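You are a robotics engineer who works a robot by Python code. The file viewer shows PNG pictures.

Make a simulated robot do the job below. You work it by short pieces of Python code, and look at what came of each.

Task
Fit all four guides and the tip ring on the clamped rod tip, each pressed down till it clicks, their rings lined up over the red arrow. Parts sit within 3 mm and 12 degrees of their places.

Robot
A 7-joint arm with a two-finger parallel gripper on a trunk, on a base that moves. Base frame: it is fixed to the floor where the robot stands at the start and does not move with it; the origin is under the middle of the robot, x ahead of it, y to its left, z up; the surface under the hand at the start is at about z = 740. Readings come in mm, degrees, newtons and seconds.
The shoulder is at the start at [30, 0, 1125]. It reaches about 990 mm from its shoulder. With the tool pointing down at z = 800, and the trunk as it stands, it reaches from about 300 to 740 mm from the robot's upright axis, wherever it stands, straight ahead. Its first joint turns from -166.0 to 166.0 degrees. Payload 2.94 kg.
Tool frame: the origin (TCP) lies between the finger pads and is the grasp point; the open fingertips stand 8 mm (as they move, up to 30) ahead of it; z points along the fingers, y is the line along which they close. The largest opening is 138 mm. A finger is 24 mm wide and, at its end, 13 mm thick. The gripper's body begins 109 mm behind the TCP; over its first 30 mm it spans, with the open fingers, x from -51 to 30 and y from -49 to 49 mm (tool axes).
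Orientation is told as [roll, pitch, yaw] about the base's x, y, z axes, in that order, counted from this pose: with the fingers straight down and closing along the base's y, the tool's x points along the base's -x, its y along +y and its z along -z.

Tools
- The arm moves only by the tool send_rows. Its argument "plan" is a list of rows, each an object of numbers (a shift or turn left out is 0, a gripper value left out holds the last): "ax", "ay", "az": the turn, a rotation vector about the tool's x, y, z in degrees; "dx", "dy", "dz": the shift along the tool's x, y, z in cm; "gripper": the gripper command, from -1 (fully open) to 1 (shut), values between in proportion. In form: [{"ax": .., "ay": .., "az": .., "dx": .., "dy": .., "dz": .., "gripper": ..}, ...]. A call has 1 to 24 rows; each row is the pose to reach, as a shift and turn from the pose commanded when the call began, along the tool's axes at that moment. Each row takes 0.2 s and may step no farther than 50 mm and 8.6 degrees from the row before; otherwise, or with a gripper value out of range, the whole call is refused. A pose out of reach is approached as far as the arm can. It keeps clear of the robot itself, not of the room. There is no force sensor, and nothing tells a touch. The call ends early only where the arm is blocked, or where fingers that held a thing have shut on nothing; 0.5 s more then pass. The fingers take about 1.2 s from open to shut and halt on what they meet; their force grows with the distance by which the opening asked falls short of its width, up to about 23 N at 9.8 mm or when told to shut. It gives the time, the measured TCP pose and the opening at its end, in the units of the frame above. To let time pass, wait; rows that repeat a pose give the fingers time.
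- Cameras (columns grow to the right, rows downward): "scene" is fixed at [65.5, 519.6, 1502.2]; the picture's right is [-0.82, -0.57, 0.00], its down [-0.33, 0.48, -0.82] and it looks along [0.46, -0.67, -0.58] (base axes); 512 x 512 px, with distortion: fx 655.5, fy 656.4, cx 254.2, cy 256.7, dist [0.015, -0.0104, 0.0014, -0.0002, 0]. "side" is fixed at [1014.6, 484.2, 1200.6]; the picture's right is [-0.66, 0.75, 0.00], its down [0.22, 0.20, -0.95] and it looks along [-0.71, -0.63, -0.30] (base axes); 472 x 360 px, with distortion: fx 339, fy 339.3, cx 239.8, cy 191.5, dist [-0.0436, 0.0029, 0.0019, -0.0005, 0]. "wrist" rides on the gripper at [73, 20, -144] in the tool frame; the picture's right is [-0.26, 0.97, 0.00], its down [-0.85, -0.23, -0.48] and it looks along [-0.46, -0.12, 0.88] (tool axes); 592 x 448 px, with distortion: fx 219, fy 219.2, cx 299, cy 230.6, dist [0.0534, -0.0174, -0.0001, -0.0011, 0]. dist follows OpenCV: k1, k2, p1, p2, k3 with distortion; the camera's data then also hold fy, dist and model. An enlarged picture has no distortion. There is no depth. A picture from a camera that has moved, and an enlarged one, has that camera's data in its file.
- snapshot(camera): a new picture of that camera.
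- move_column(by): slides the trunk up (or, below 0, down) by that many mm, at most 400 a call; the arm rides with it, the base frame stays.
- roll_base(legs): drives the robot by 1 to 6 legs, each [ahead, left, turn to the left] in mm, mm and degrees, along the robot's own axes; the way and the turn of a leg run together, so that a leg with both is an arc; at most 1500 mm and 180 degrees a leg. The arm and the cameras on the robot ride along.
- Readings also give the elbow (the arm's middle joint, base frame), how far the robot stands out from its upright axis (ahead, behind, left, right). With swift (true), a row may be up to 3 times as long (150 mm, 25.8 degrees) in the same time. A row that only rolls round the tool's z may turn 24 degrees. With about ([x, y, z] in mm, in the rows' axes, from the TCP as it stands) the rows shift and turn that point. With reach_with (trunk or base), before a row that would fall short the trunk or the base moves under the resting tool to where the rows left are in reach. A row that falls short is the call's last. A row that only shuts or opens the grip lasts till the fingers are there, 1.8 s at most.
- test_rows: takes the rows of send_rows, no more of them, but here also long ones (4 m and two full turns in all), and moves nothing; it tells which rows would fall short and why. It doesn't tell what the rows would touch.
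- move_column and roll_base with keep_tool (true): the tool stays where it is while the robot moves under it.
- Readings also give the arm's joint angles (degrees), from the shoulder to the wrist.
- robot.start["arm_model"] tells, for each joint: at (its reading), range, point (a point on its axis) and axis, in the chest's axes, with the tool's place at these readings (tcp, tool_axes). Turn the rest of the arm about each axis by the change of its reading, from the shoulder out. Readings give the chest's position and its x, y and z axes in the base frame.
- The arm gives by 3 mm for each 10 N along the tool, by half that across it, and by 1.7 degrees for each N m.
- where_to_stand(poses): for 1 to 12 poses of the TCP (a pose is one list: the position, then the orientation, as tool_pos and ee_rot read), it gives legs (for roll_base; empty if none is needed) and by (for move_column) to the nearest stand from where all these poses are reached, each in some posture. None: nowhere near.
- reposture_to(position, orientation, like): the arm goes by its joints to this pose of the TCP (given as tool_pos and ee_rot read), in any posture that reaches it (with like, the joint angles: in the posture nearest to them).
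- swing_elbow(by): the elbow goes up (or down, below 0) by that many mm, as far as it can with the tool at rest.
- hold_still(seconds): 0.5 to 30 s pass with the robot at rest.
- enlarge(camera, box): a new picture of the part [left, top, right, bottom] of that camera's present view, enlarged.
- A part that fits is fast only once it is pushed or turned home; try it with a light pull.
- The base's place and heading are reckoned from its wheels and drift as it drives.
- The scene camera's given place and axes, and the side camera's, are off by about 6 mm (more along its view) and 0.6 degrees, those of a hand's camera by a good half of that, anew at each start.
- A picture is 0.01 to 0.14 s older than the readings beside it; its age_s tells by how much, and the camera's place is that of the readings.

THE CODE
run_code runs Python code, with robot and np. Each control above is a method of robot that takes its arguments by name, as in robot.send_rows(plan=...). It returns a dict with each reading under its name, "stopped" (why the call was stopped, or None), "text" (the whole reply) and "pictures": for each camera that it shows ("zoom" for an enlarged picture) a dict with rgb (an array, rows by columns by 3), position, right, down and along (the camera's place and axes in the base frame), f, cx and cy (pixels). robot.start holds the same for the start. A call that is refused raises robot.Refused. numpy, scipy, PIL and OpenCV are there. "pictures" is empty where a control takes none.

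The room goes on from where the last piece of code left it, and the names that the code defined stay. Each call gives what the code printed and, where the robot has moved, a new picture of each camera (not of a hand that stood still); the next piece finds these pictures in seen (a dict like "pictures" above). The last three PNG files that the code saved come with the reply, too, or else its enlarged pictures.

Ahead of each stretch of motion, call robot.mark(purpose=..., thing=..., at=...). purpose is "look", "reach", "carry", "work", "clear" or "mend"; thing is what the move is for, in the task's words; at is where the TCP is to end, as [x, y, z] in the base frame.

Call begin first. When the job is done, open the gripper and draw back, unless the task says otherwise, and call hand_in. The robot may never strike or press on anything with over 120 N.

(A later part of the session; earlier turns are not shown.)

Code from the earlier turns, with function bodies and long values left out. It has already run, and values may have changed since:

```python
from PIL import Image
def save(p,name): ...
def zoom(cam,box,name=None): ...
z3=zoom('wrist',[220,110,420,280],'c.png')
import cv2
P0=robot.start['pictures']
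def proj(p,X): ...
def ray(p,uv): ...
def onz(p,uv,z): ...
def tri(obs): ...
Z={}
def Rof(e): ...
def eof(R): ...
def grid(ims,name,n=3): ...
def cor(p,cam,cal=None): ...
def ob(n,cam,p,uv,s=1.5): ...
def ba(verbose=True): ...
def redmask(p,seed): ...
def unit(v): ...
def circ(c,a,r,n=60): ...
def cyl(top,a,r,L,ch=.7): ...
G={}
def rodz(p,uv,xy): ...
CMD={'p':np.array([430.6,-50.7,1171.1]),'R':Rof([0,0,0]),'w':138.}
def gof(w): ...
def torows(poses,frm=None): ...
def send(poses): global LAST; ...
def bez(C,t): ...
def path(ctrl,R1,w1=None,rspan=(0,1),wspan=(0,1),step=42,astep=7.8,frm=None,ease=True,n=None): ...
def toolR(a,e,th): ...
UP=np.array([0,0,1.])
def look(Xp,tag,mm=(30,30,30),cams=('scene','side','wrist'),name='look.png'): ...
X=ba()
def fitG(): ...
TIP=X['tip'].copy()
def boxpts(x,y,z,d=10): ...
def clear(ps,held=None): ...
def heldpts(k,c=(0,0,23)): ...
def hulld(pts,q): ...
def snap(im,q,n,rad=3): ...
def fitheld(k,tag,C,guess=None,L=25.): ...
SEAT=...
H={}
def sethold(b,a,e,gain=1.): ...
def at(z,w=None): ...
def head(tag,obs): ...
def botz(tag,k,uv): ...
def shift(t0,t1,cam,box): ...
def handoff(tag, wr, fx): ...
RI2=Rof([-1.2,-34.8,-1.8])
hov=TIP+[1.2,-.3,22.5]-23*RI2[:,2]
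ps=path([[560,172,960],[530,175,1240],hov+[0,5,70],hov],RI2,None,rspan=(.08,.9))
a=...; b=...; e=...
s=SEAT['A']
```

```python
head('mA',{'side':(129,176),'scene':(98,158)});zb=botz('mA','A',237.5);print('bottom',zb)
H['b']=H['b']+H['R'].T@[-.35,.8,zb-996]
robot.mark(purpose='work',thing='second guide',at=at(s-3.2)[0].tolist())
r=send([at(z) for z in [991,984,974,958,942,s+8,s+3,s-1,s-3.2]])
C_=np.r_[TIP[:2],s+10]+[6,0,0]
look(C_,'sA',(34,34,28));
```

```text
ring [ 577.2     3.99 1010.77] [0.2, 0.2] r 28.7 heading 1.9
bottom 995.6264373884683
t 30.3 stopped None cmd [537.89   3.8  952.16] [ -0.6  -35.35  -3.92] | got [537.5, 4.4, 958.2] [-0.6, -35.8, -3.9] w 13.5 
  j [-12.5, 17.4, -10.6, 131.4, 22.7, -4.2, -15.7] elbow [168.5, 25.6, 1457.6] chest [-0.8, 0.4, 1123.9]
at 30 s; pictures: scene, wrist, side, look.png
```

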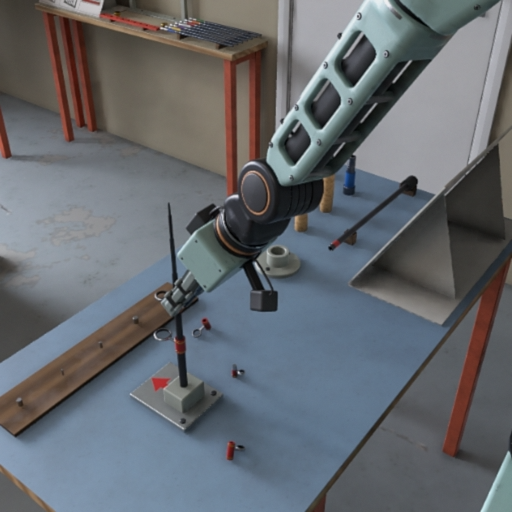

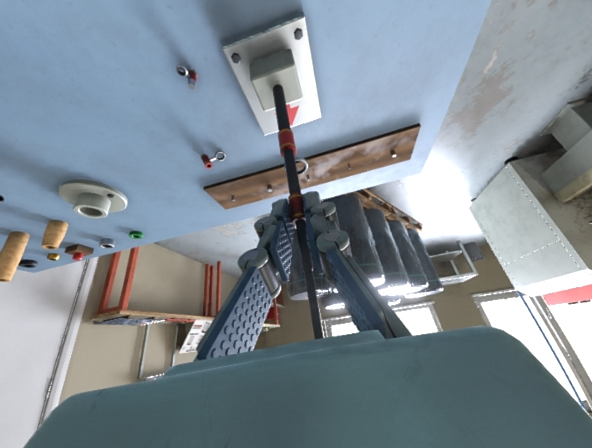

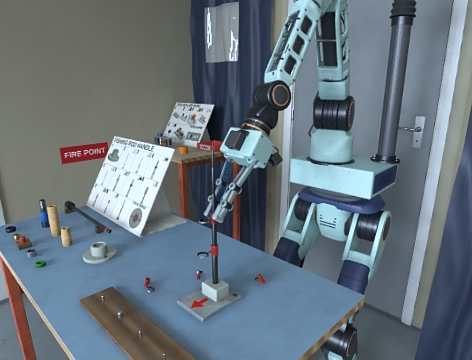

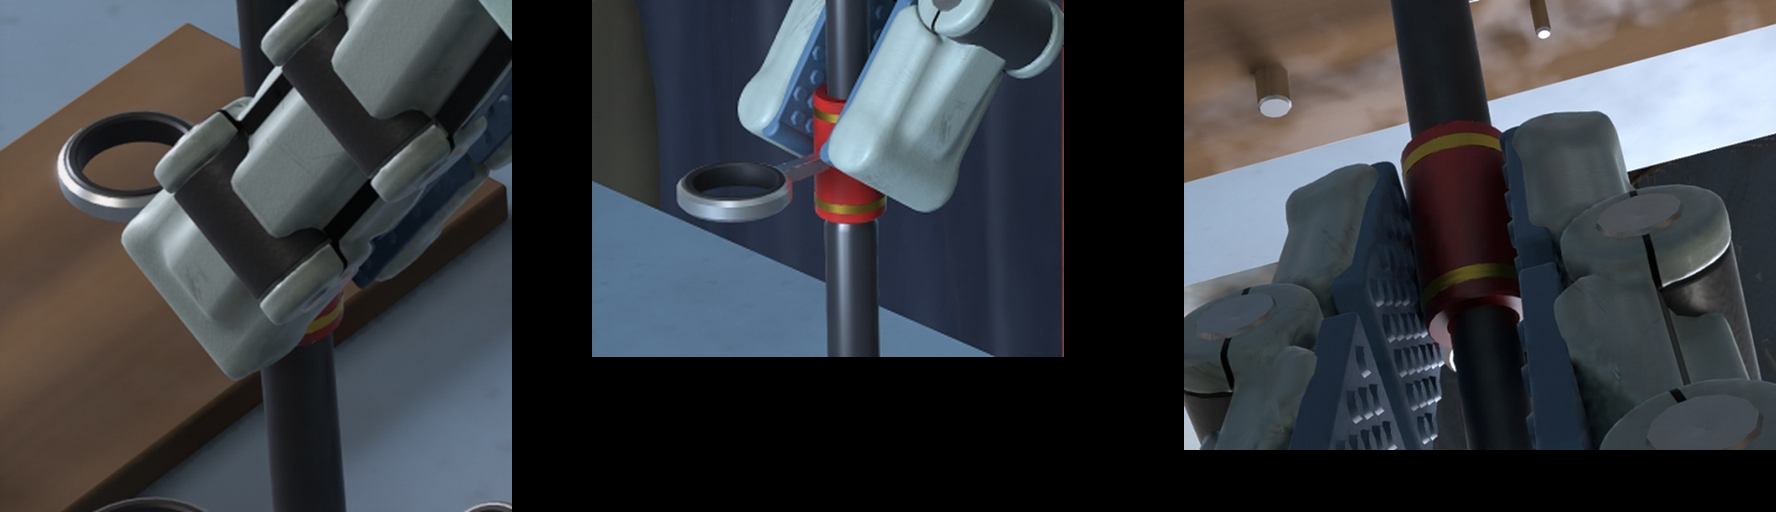

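```python
head('sA',{'side':(142,181),'scene':(130,154)});zb=botz('sA','A',223);print('bottom',zb,s)
def cmp(tag,z,name='cmp.png'):
    p=cor(Z['side',tag],'side');q=cor(Z['side',z],'side');k=p['f']/q['f'];M=np.array([[k,0,p['cx']-k*q['cx']],[0,k,p['cy']-k*q['cy']]])
    A_=p['rgb'];B_=cv2.warpAffine(q['rgb'],M,(472,357),flags=cv2.INTER_CUBIC)
    grid([cv2.resize(i[130:290,180:330],None,fx=3,fy=3,interpolation=cv2.INTER_CUBIC) for i in (A_,B_,(A_//2+B_//2))],name)
cmp('sA',900)
def prof(z,v0,v1):
    p=cor(Z['scene',z],'scene');a=p['rgb'].astype(float).mean(2)
    for v in range(v0,v1,2):
        xs=np.nonzero(a[v,180:340]<65)[0]+180;A_,B_=rodz(p,(xs[0]-.5,v),TIP[:2]),rodz(p,(xs[-1]+.5,v),TIP[:2]);print(round((A_[2]+B_[2])/2,1),np.linalg.norm((A_-B_)[:2]).round(2),end=' | ')
p=cor(Z['side',900],'side');im=cv2.resize(p['rgb'][90:135,195:250],None,fx=10,fy=10,interpolation=cv2.INTER_CUBIC);im=np.clip(im*2.,0,255).astype(np.uint8)
for u,v in proj(p,circ(np.r_[TIP[:2],zb],UP,4.25)): cv2.circle(im,(int((u-195+.5)*10),int((v-90+.5)*10)),1,(0,255,0))
Image.fromarray(im).save('a.png')
```

```text
ring [577.06   2.14 938.21] [0.1, 0.1] r 28.6 heading -1.8
bottom 923.867596916471 921.8187194001013
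at 30 s; pictures: cmp.png, a.png
```

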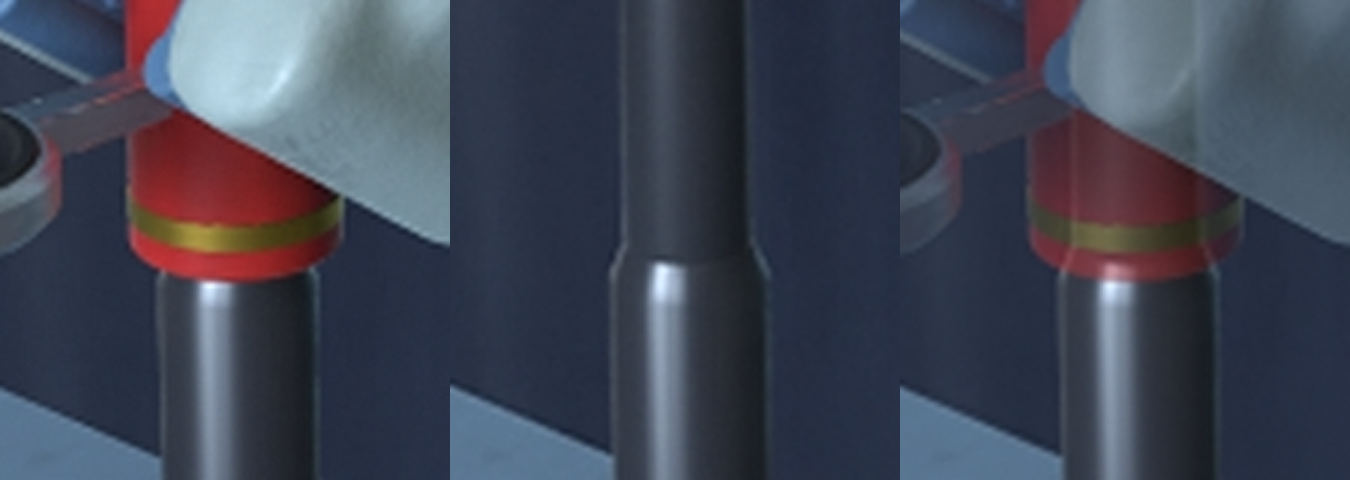

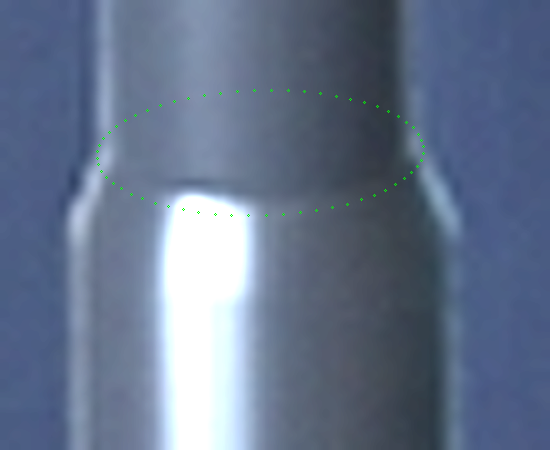

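```python
robot.mark(purpose='work',thing='second guide',at=at(924.8)[0].tolist())
r=send([at(z) for z in [922.5,924.5,924.7,924.8]])
look(C_,'pA',(34,34,28));
print(shift('sA','pA','side',(75,155,205,230)),shift('sA','pA','scene',(50,105,145,200)))
```

```text
t 31.2 stopped None cmd [537.89   3.8  958.34] [ -0.6  -35.35  -3.92] | got [537.7, 4.5, 958.3] [-0.7, -35.3, -3.7] w 13.5 
  j [-13.8, 17.2, -12.0, 131.3, 23.0, -3.3, -15.9] elbow [164.0, 26.0, 1457.7] chest [0.1, -0.8, 1124.0]
[-0.08  0.47  0.99] [-0.26  0.46  0.99]
at 31 s; pictures: scene, wrist, side, look.png
```

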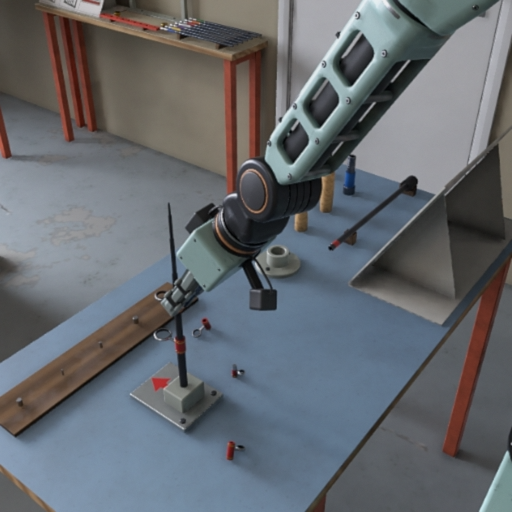

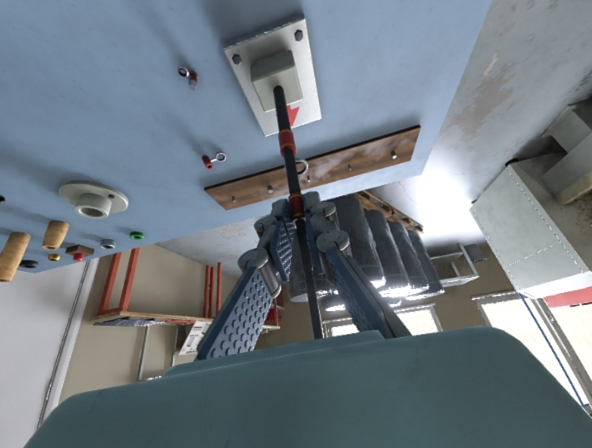

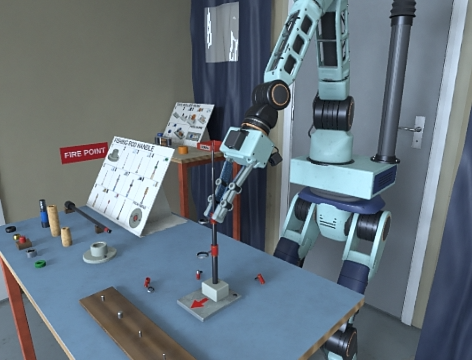

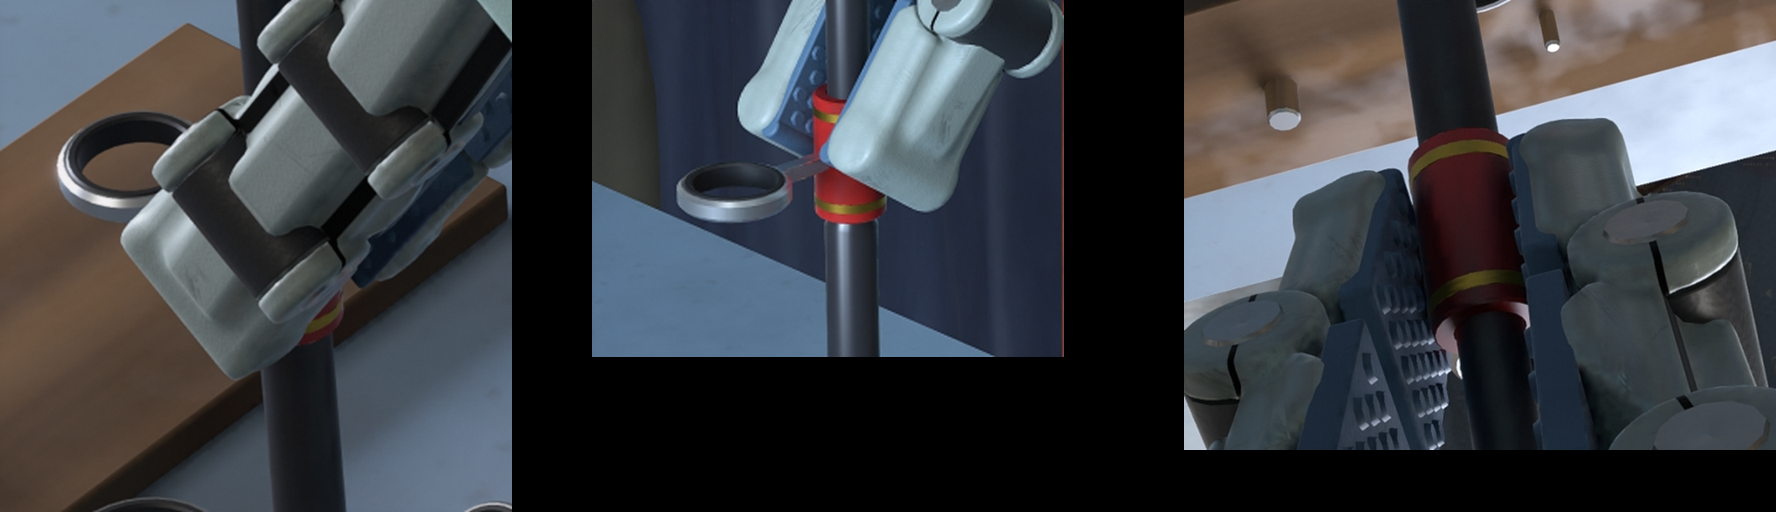

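```python
def fz(tag):
    Z['wrist',tag]=zoom('wrist',[260,170,340,230]);Z['side',tag]=zoom('side',BOX)
u,v=proj(cor(P0['side'],'side'),CMD['p']-135*CMD['R'][:,2])[0];BOX=np.round([u-30,v-25,u+30,v+25])
fz('q0')
p1=CMD['p']+[-42,2,14]
robot.mark(purpose='clear',thing='second guide',at=p1.tolist())
r=send([(CMD['p'].copy(),CMD['R'],30)])
fz('q1');print('hand body shift px',shift('q0','q1','side',(170,100,320,260)),'px/mm',Z['side','q1']['f']/np.linalg.norm(CMD['p']-135*CMD['R'][:,2]-P0['side']['position']))
print('sleeve in wrist',shift('q0','q1','wrist',(225,170,295,260)))
look(C_,'rA',(34,34,28));
print(shift('sA','rA','side',(75,155,205,230)),shift('sA','rA','scene',(50,105,125,200)))
```

```text
t 32.0 stopped None cmd [537.89   3.8  958.34] [ -0.6  -35.35  -3.92] | got [536.9, 4.4, 960.8] [-0.7, -35.3, -3.7] w 29.5 
  j [-14.4, 17.0, -12.7, 131.1, 23.2, -2.9, -16.0] elbow [164.7, 25.7, 1457.9] chest [-0.3, -0.8, 1124.2]
hand body shift px [ 0.13 -7.51  1.  ] px/mm 3.2571929648917535
sleeve in wrist [-4.68 -7.83  0.89]
[-2.14 -6.31  0.97] [ 2.25 -8.31  0.89]
at 32 s; pictures: scene, wrist, side, look.png
```

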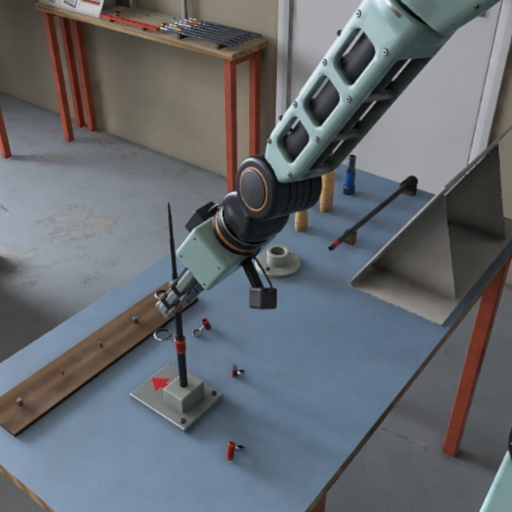

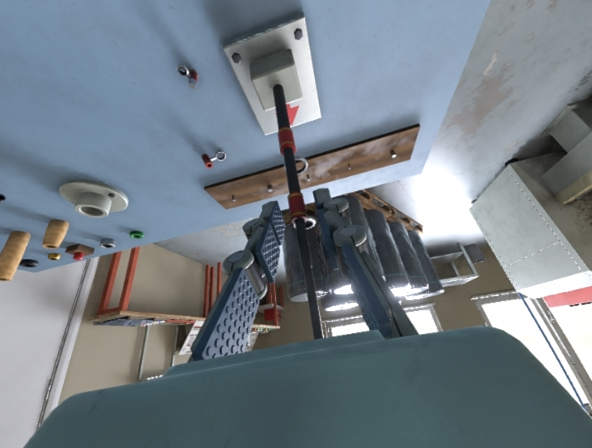

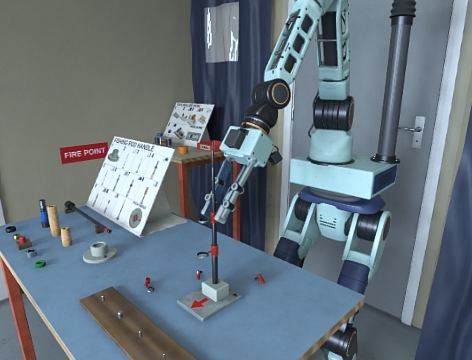

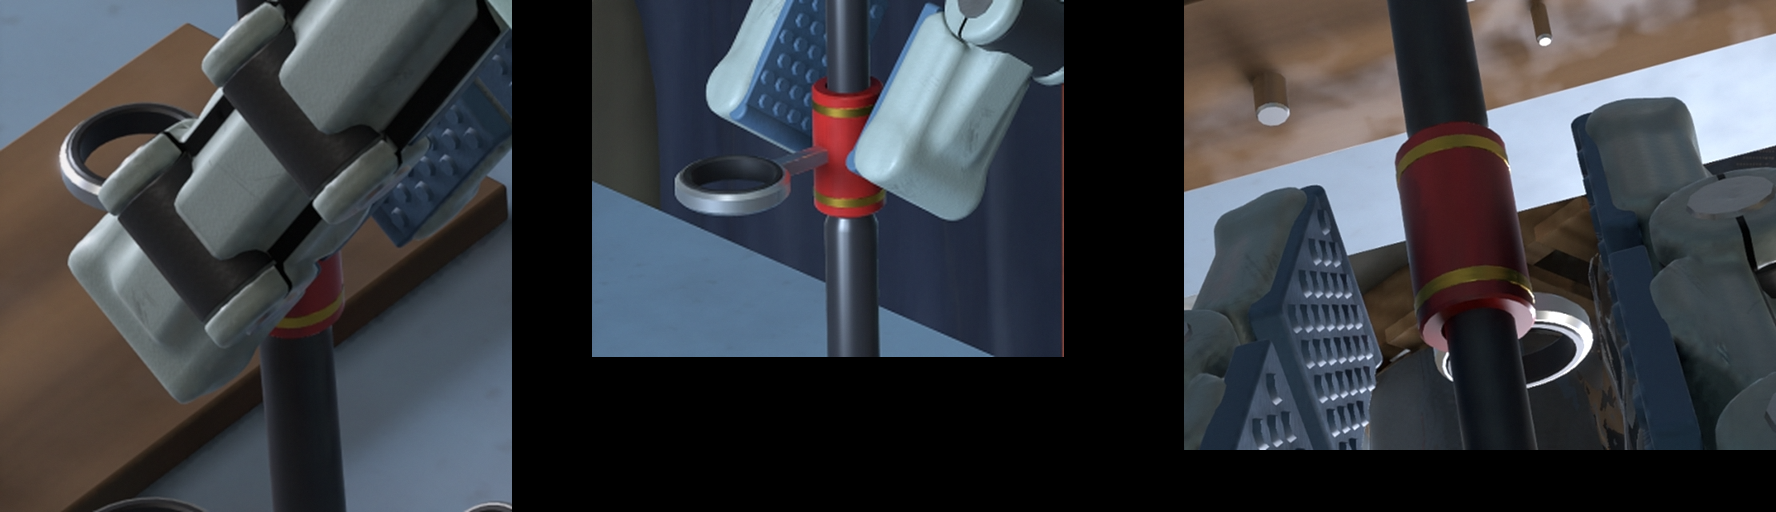

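```python
robot.mark(purpose='mend',thing='second guide',at=CMD['p'].tolist())
r=send([(CMD['p'].copy(),CMD['R'],0)])
fz('q2');print('hand body shift px',shift('q0','q2','side',(170,100,320,260)))
look(C_,'gA2',(34,34,28));
print(shift('sA','gA2','side',(75,155,205,230)),shift('sA','gA2','scene',(50,105,125,200)))
```

```text
t 32.8 stopped None cmd [537.89   3.8  958.34] [ -0.6  -35.35  -3.92] | got [536.9, 4.4, 960.7] [-0.7, -35.3, -3.7] w 13.7 
  j [-14.4, 17.0, -12.7, 131.1, 23.2, -2.9, -16.0] elbow [164.7, 25.7, 1457.9] chest [-0.3, -0.8, 1124.2]
hand body shift px [-0.01 -7.16  1.  ]
[-2.15 -6.72  0.97] [ 1.7  -8.7   0.98]
at 33 s; pictures: scene, wrist, side, look.png
```

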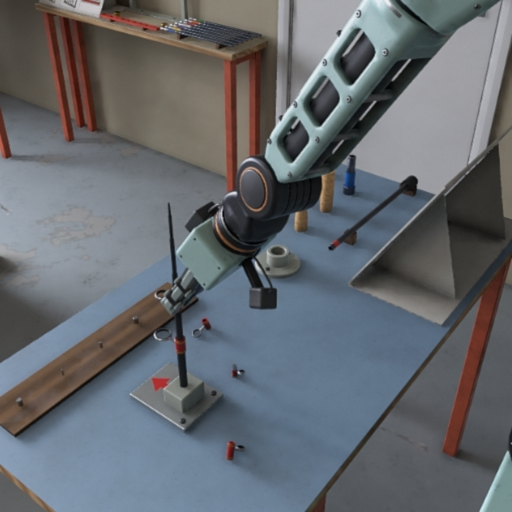

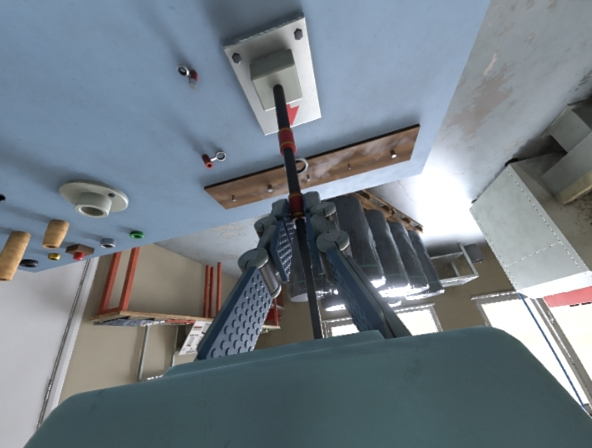

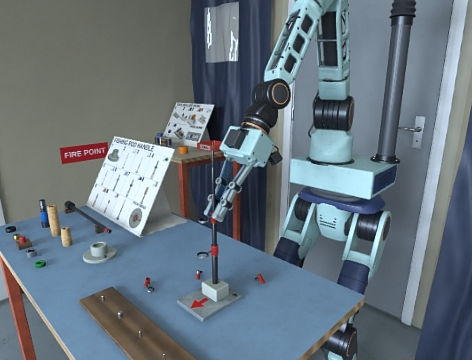

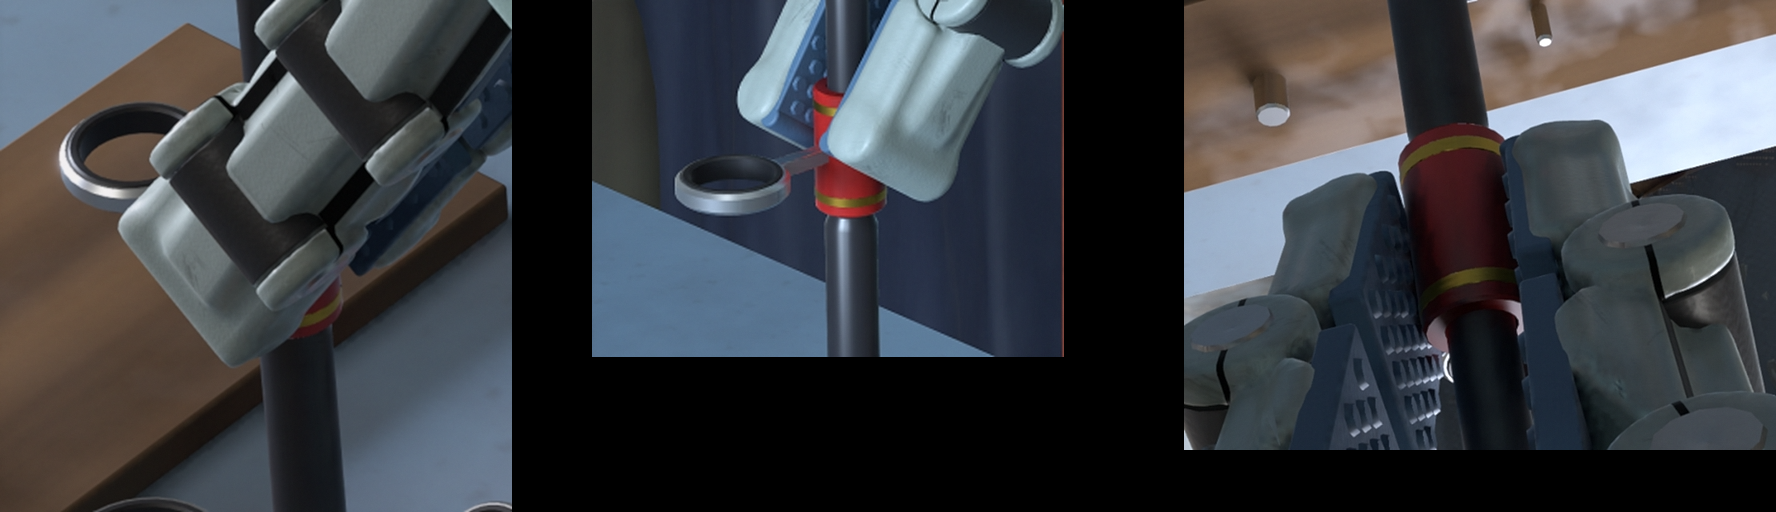

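```python
n0=923.4
robot.mark(purpose='work',thing='second guide',at=at(n0-5)[0].tolist())
r=send([at(n0+z) for z in [10,18,11,4,0,-3,-5]])
look(C_,'sA2',(34,34,28));fz('q0')
print(shift('sA','sA2','side',(75,155,205,230)),shift('sA','sA2','scene',(50,105,125,200)))
robot.mark(purpose='work',thing='second guide',at=at(n0+1)[0].tolist())
r=send([at(n0+z) for z in [-1.5,.6,.9,1]])
look(C_,'pA2',(34,34,28));fz('q1')
print(shift('sA','pA2','side',(75,155,205,230)),shift('sA','pA2','scene',(50,105,125,200)))
print('hand body shift px',shift('q2','q0','side',(170,100,320,260)),shift('q2','q1','side',(170,100,320,260)))
```

```text
t 34.4 stopped None cmd [537.89   3.8  951.94] [ -0.6  -35.35  -3.92] | got [538.0, 3.6, 957.4] [-0.6, -35.5, -3.8] w 13.7 
  j [-12.9, 17.3, -11.1, 131.4, 22.9, -3.9, -15.8] elbow [165.3, 24.7, 1460.9] chest [-0.1, -0.4, 1125.3]
[-2.16 -0.92  0.99] [ 3.33 -2.29  0.99]
t 35.3 stopped None cmd [537.89   3.8  957.94] [ -0.6  -35.35  -3.92] | got [538.2, 3.6, 957.5] [-0.6, -35.2, -4.0] w 13.7 
  j [-13.8, 17.1, -12.1, 131.2, 23.1, -3.2, -16.0] elbow [169.1, 27.1, 1455.6] chest [0.9, -0.3, 1124.9]
[-2.11 -0.39  0.99] [ 3.09 -1.86  1.  ]
hand body shift px [1.35 5.7  1.  ] [-0.67  4.67  1.  ]
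at 35 s; pictures: scene, wrist, side, look.png
```

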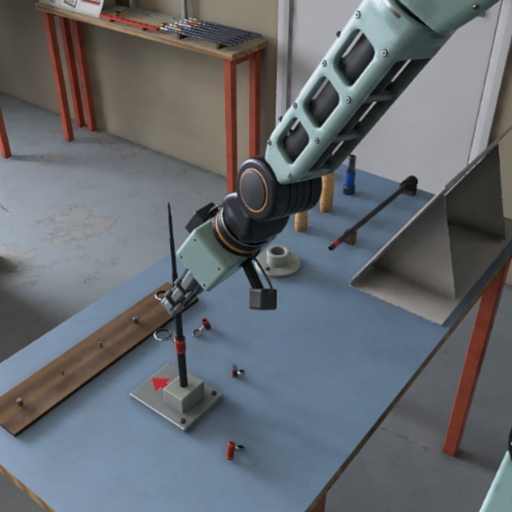

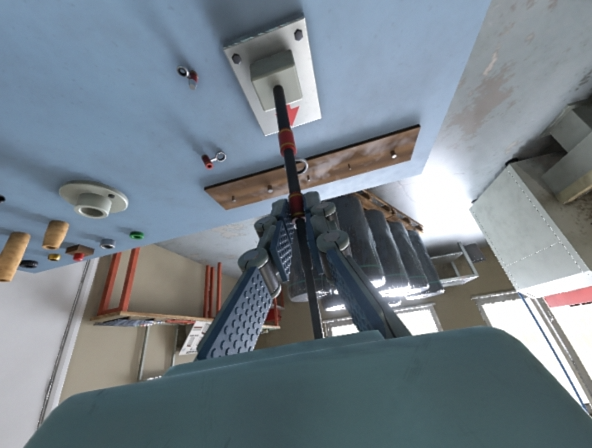

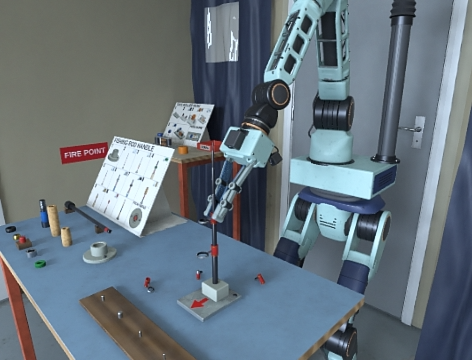

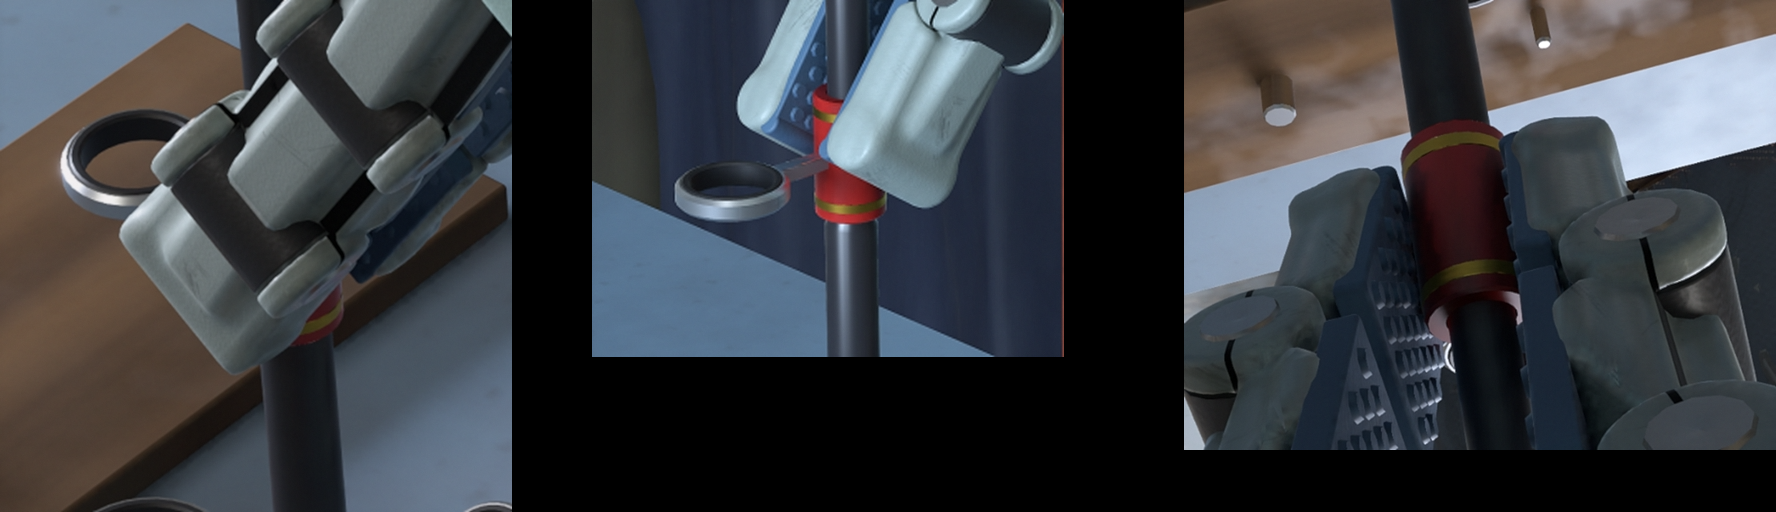

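```python
def release(n0,thing,w=30,back=(-42,2,14)):
    q=at(n0-.8);p1=q[0]+back
    robot.mark(purpose='clear',thing=thing,at=p1.tolist())
    return send([q,(q[0],q[1],w),(q[0]+np.array(back)/3,q[1],w),(p1,q[1],w)])
r=release(n0,'second guide')
look(C_,'rA',(34,34),('scene','side'));print(shift('sA','rA','side',(75,155,205,230)),shift('sA','rA','scene',(50,105,125,200)))
w=cor(z3,'wrist');print('board',onz(w,(174,355),748),onz(w,(528,292),748))
g=G['C'];R=toolR(g['a'],g['e'],35);gp=g['c']+1*g['a']-23*R[:,2];pre=gp-6*R[:,2]
ps=path([CMD['p']+[-25,-50,0],[540,-170,950],pre-110*R[:,2],pre],R,None,rspan=(.03,.85),step=38)
print(len(ps),clear(ps),np.array([p[0] for p in ps]))
print(robot.test_rows(plan=torows(ps))['text'])
```

```text
t 36.9 stopped None cmd [495.89   5.8  970.14] [ -0.6  -35.35  -3.92] | got [495.1, 5.8, 970.0] [-0.6, -35.2, -4.0] w 29.4 
  j [-21.8, 10.6, -19.3, 138.4, 25.2, -3.7, -17.7] elbow [122.8, 24.5, 1472.2] chest [1.0, -0.3, 1125.0]
[-2.13 -0.63  0.99] [ 3.26 -2.13  1.  ]
board [ 684.79 -200.79  748.  ] [708.66 191.16 748.  ]
14 [25, 28, 31, 41, 55, 72, 88, 104, 118, 129, 137, 142, 139, 138] [[ 491.59   -9.65  969.55]
 [ 492.88  -35.02  966.67]
 [ 499.62  -59.28  961.88]
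 [ 509.64  -81.93  955.25]
 [ 521.98 -102.7   946.66]
 [ 536.   -121.25  935.85]
 [ 551.13 -137.07  922.52]
 [ 566.69 -149.59  906.45]
 [ 581.77 -158.28  887.64]
 [ 595.39 -162.96  866.45]
 [ 606.73 -163.97  843.49]
 [ 616.83 -161.33  814.38]
 [ 621.94 -157.2   790.9 ]
 [ 623.36 -155.14  781.09]]
every row is in reach
at 37 s; pictures: scene, wrist, side, look.png
```

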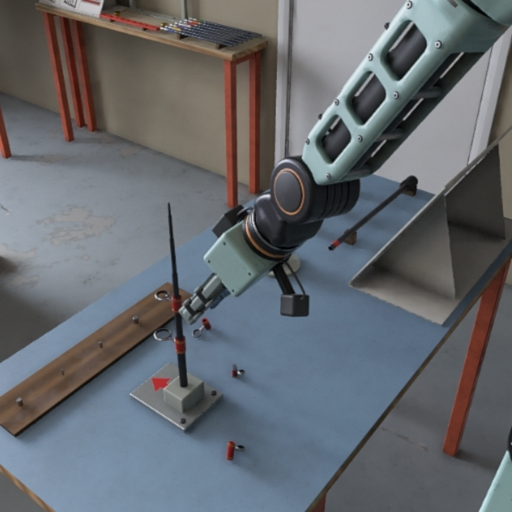

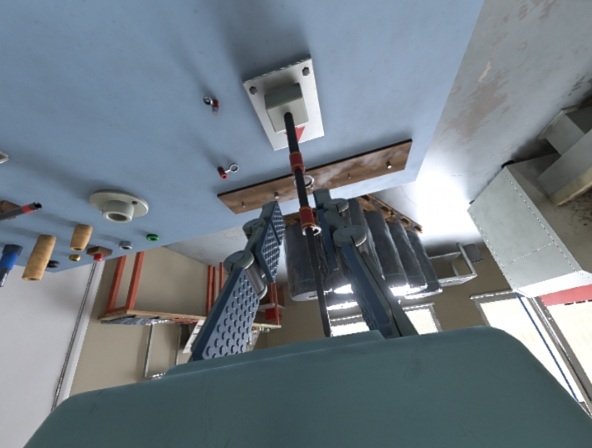

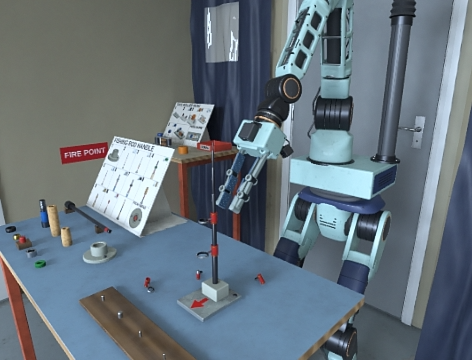

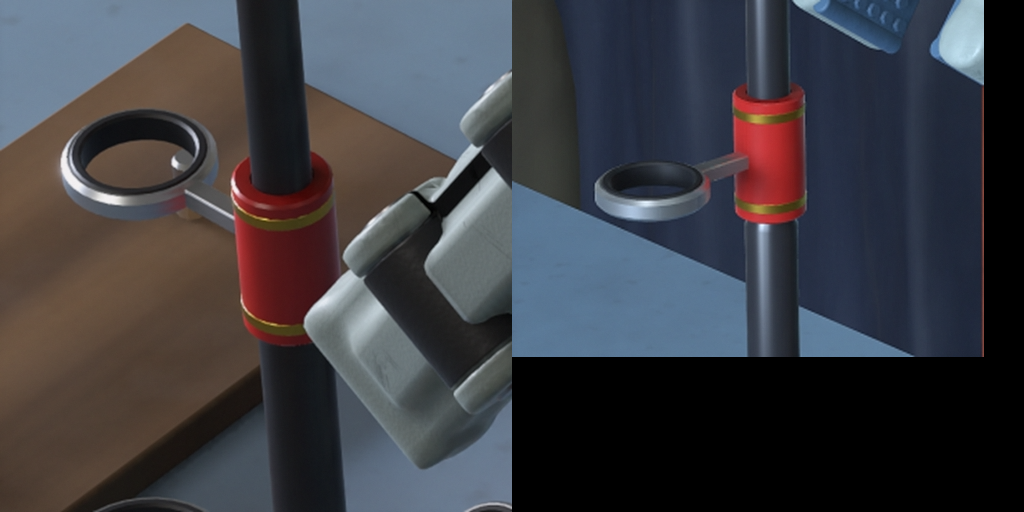

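```python
pre=gp-4*R[:,2]
ps=path([CMD['p']+[-35,-50,0],[540,-170,950],pre-110*R[:,2],pre],R,None,rspan=(.03,.85),step=38)
robot.mark(purpose='reach',thing='third guide',at=gp.tolist())
r=send(ps)
look(g['c']+[0,0,5],'preC',(35,35,30));
```

```text
t 40.4 stopped None cmd [ 623.6  -154.72  779.15] [ -4.34 -13.42  78.4 ] | got [622.0, -155.8, 779.9] [-4.3, -13.5, 78.4] w 29.4 
  j [45.6, 69.8, 43.6, 75.0, -36.7, 47.6, -78.9] elbow [287.8, -229.7, 1225.1] chest [0.6, -0.3, 1124.5]
at 40 s; pictures: scene, wrist, side, look.png
```

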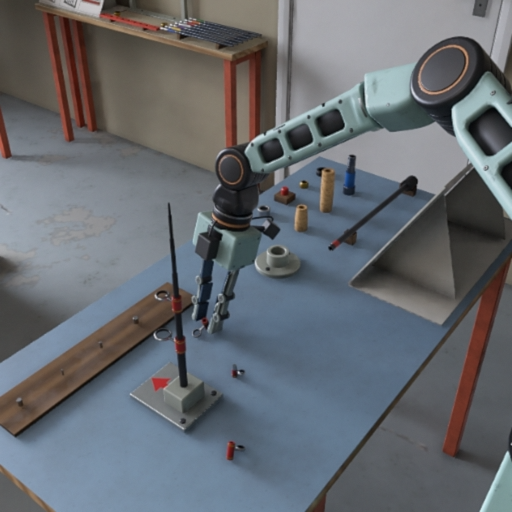

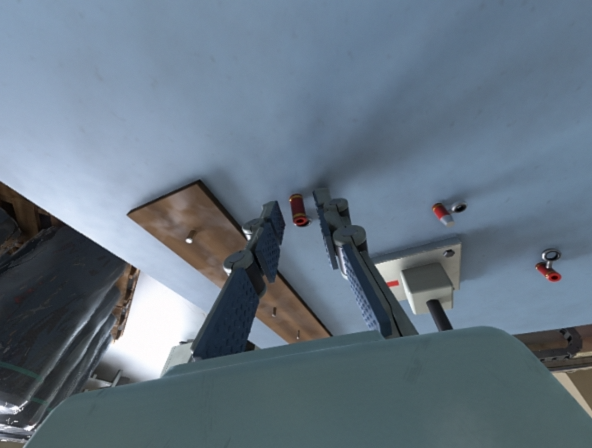

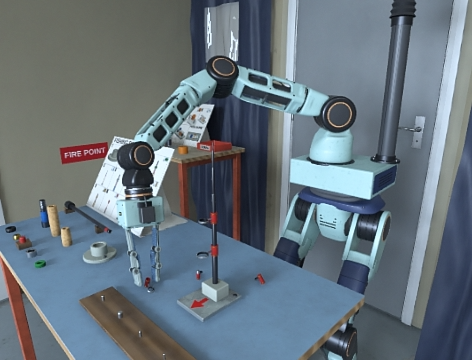

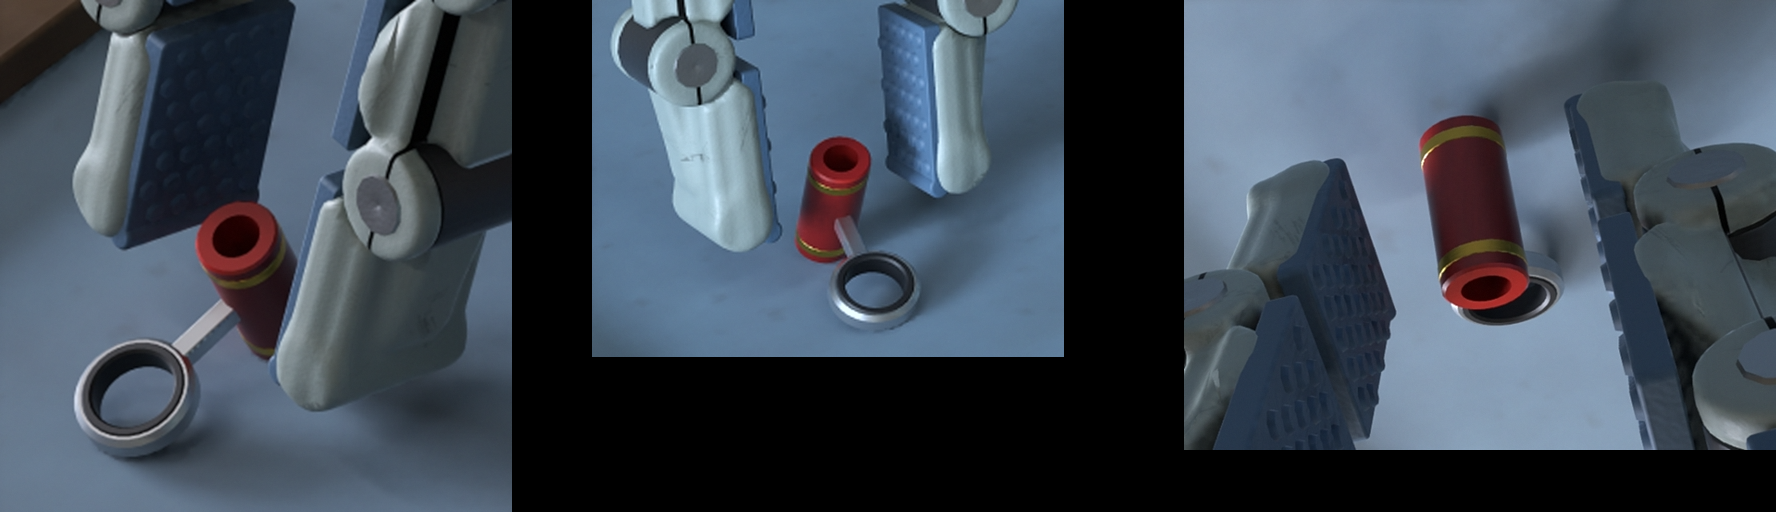

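```python
d=handoff('preC',[(X['Ctop'],(303,286))],[('side',np.array([-12,-16.2,30]),(185,240)),('scene',np.array([-12,-16.2,30]),(125,248)),('side',np.array([-12,16.2,30]),(344,196)),('scene',np.array([-12,16.2,30]),(275,385))])
assert np.linalg.norm(d)<4
gp2=gp-d
r=send([(gp2,R,None),(gp2,R,0)])
look(g['c']+[0,0,5],'gC',(35,35,25));
```

```text
true-cmd [-1.48 -1.19  0.23] tool [ 1.37  1.16 -0.65] [ 0.08 -0.07 -0.35  2.61 -1.31  0.29 -0.21  0.26  1.75  1.15  0.19  0.73 -1.24]
t 41.3 stopped None cmd [ 625.57 -152.68  775.04] [ -4.34 -13.42  78.4 ] | got [625.3, -152.0, 776.8] [-4.3, -13.6, 78.2] w 11.8 
  j [45.1, 70.3, 43.4, 74.6, -36.8, 47.3, -78.7] elbow [293.6, -230.6, 1222.1] chest [0.7, -0.3, 1124.5]
at 41 s; pictures: scene, wrist, side, look.png
```

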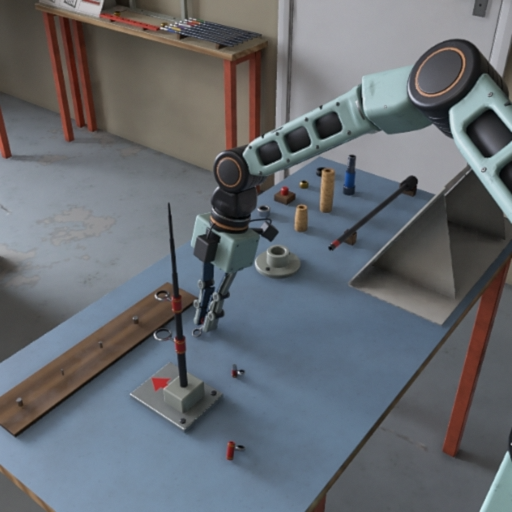

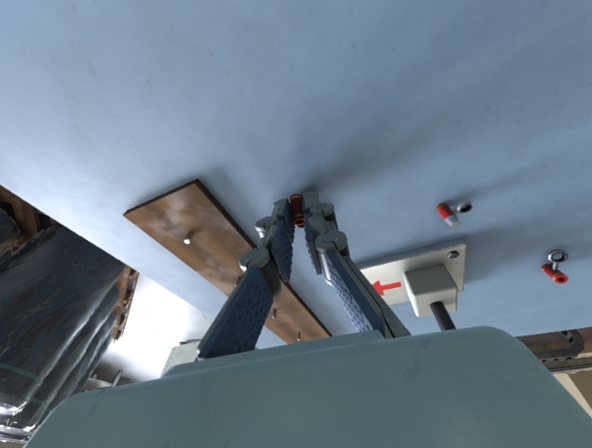

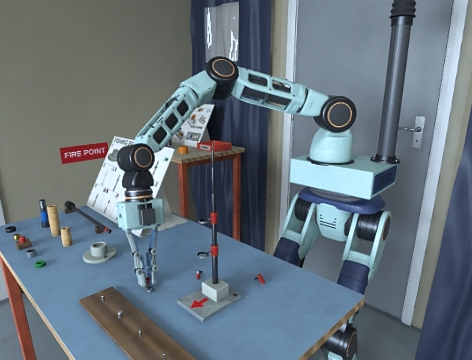

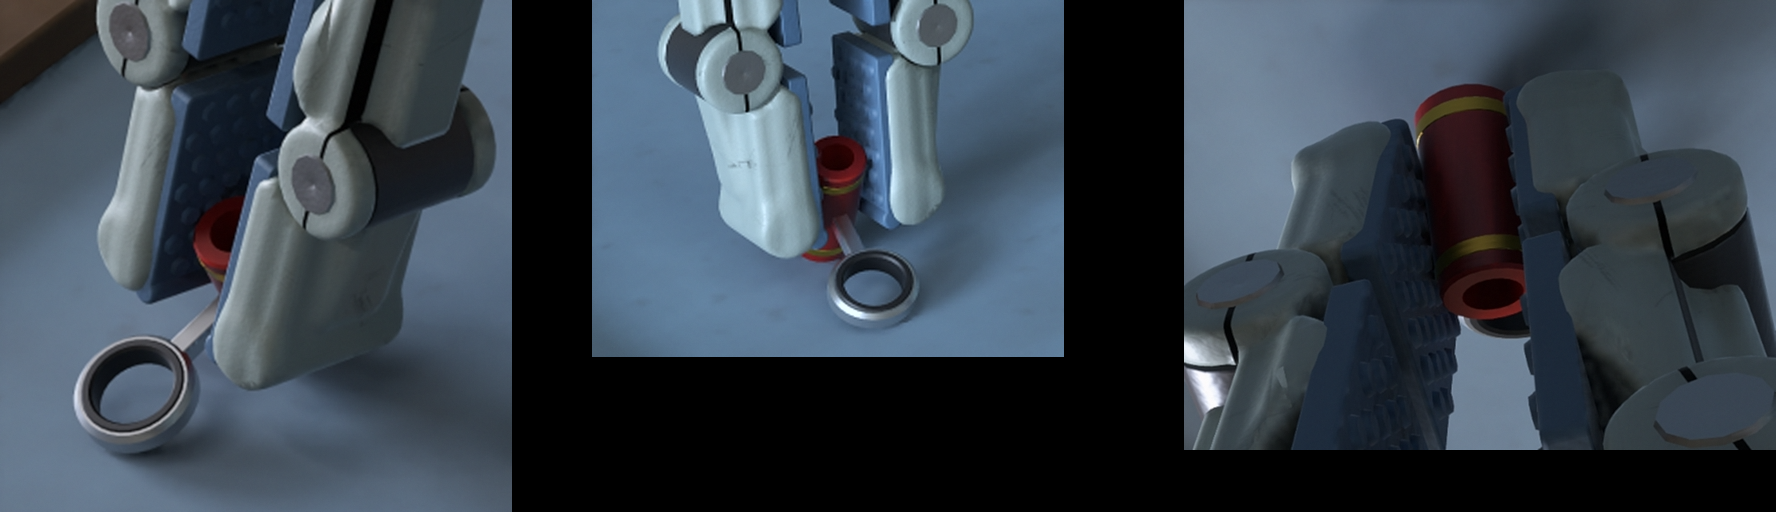

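```python
RI2=Rof([-.8,-35,-3])
hov=TIP+[1.8,0,20]-23*RI2[:,2]
ps=path([[620,-160,970],[570,-165,1240],hov+[0,-5,70],hov],RI2,None,rspan=(.08,.9));c_=clear(ps,heldpts('C',(.6,0,23.8)));print(len(ps),c_)
assert min(c_[:-3])>35
robot.mark(purpose='carry',thing='third guide',at=hov.tolist())
r=send(ps)
look(TIP+[4,0,15],'hC',(32,30,25));
```

```text
15 [137, 137, 134, 131, 125, 118, 115, 107, 94, 79, 62, 51, 38, 17, 7]
t 44.8 stopped None cmd [ 537.12    4.05 1133.86] [ -0.8 -35.   -3. ] | got [536.2, 4.5, 1135.3] [-0.8, -35.0, -3.1] w 11.8 
  j [69.2, -5.2, 68.7, 118.6, 3.8, 28.4, 1.4] elbow [56.6, 32.0, 1481.8] chest [0.7, -0.4, 1124.7]
at 45 s; pictures: scene, wrist, side, look.png
```

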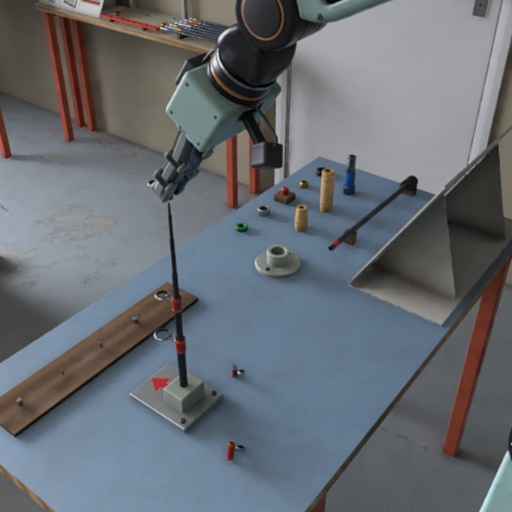

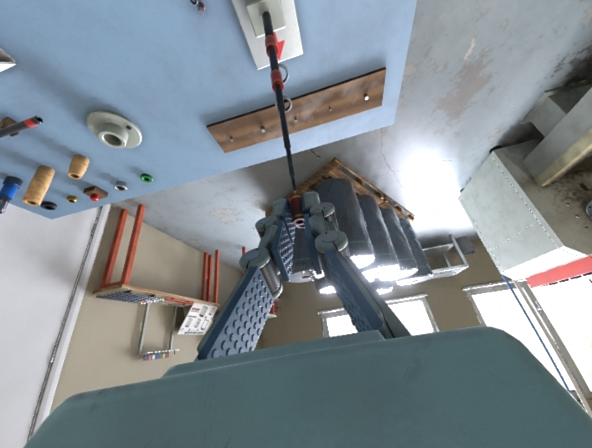

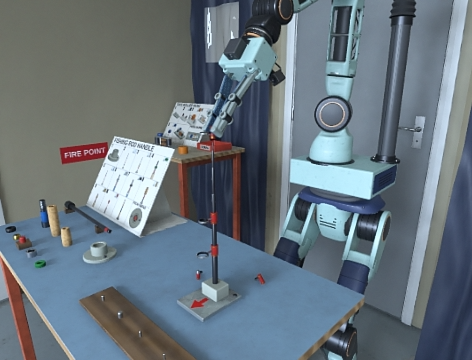

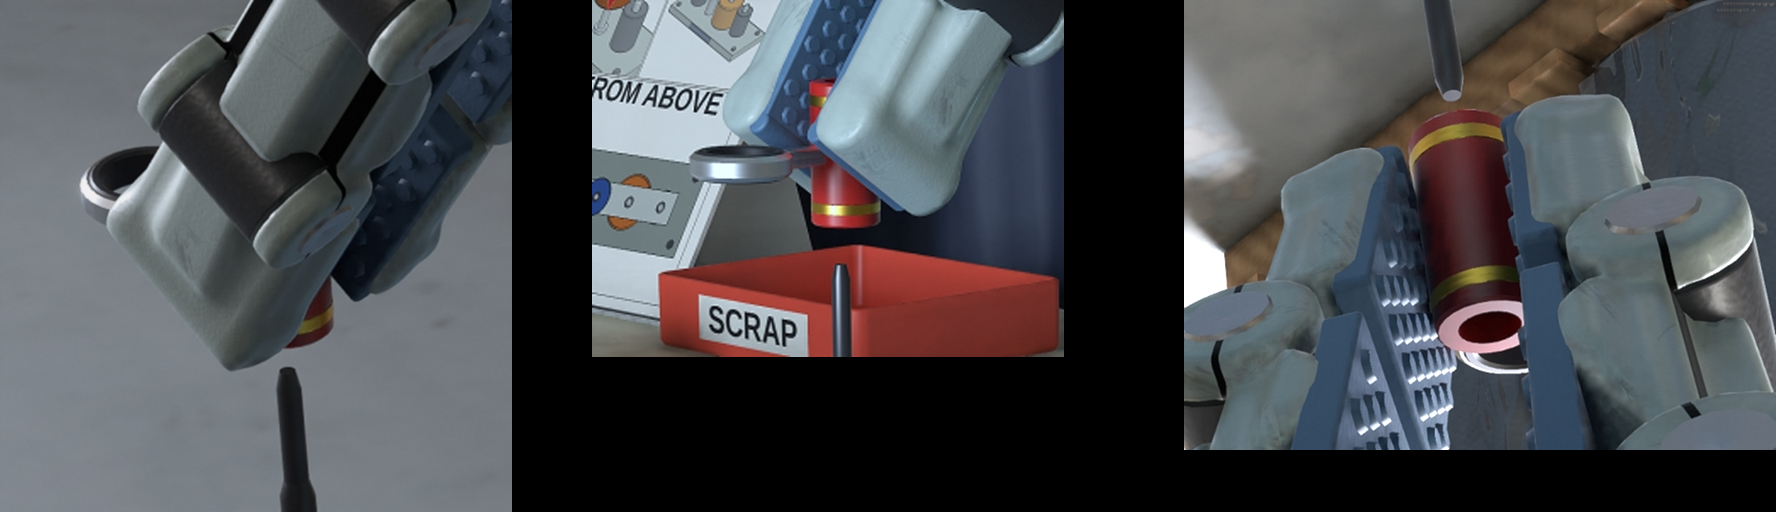

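```python
b,a,e=fitheld('C','hC',{'side':dict(tip=(249,264.5),edge=[(218,91),(218,114),(220,200),(288,203),(288,219),(254,227.5),(232,80)],ring=(150,152)),
'wrist':dict(tip=(268,95),top=(304,326),edge=[(270,109),(226,170),(251,322)]),
'scene':dict(tip=(288,370),edge=[(332,298),(295,348.5)])},L=24.3)
```

```text
side shift px [-1.84 -2.87]
wrist shift px [-1.43 -0.21]
scene shift px [ 0.52 -0.69]
bottom-tip [-1.2   0.31  6.66] lean deg [ 0.64 -0.71] heading -1.7 res [ 0.1  0.4  2.2  1.3  0.8 -2.1 -3.2 -0.1  0.7 -0.5  1.8 -0.6 -0.   0.5 -0.1  0.2]
at 45 s; pictures: fit.png
```

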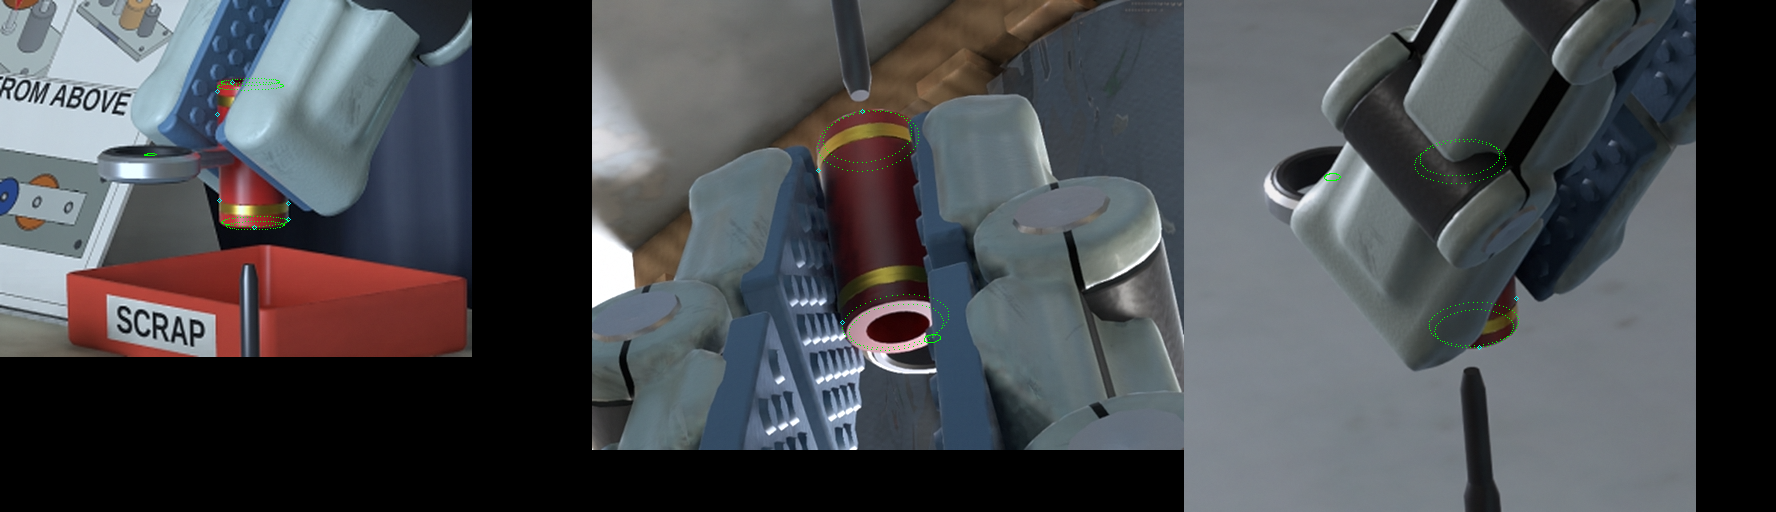

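```python
sethold(b,a,e,.7);s=SEAT['C']
robot.mark(purpose='carry',thing='third guide',at=at(s)[0].tolist())
ps=[at(z) for z in [1099.5,1095,1087]]
H['b']=H['b']+H['R'].T@[-.1,.3,0]
r=send(ps+[at(z) for z in [1075,1062,1053,1050]])
look(np.r_[TIP[:2],1059]+[4,0,0],'mC',(32,30,28));
```

```text
t 46.5 stopped None cmd [ 538.19    3.89 1082.09] [ -1.38 -35.47  -3.59] | got [536.9, 2.8, 1083.7] [-1.4, -35.5, -3.5] w 11.8 
  j [65.7, 6.2, 72.0, 123.9, -33.2, 22.0, 35.7] elbow [81.3, -32.3, 1484.5] chest [0.8, -0.4, 1124.7]
at 47 s; pictures: scene, wrist, side, look.png
```

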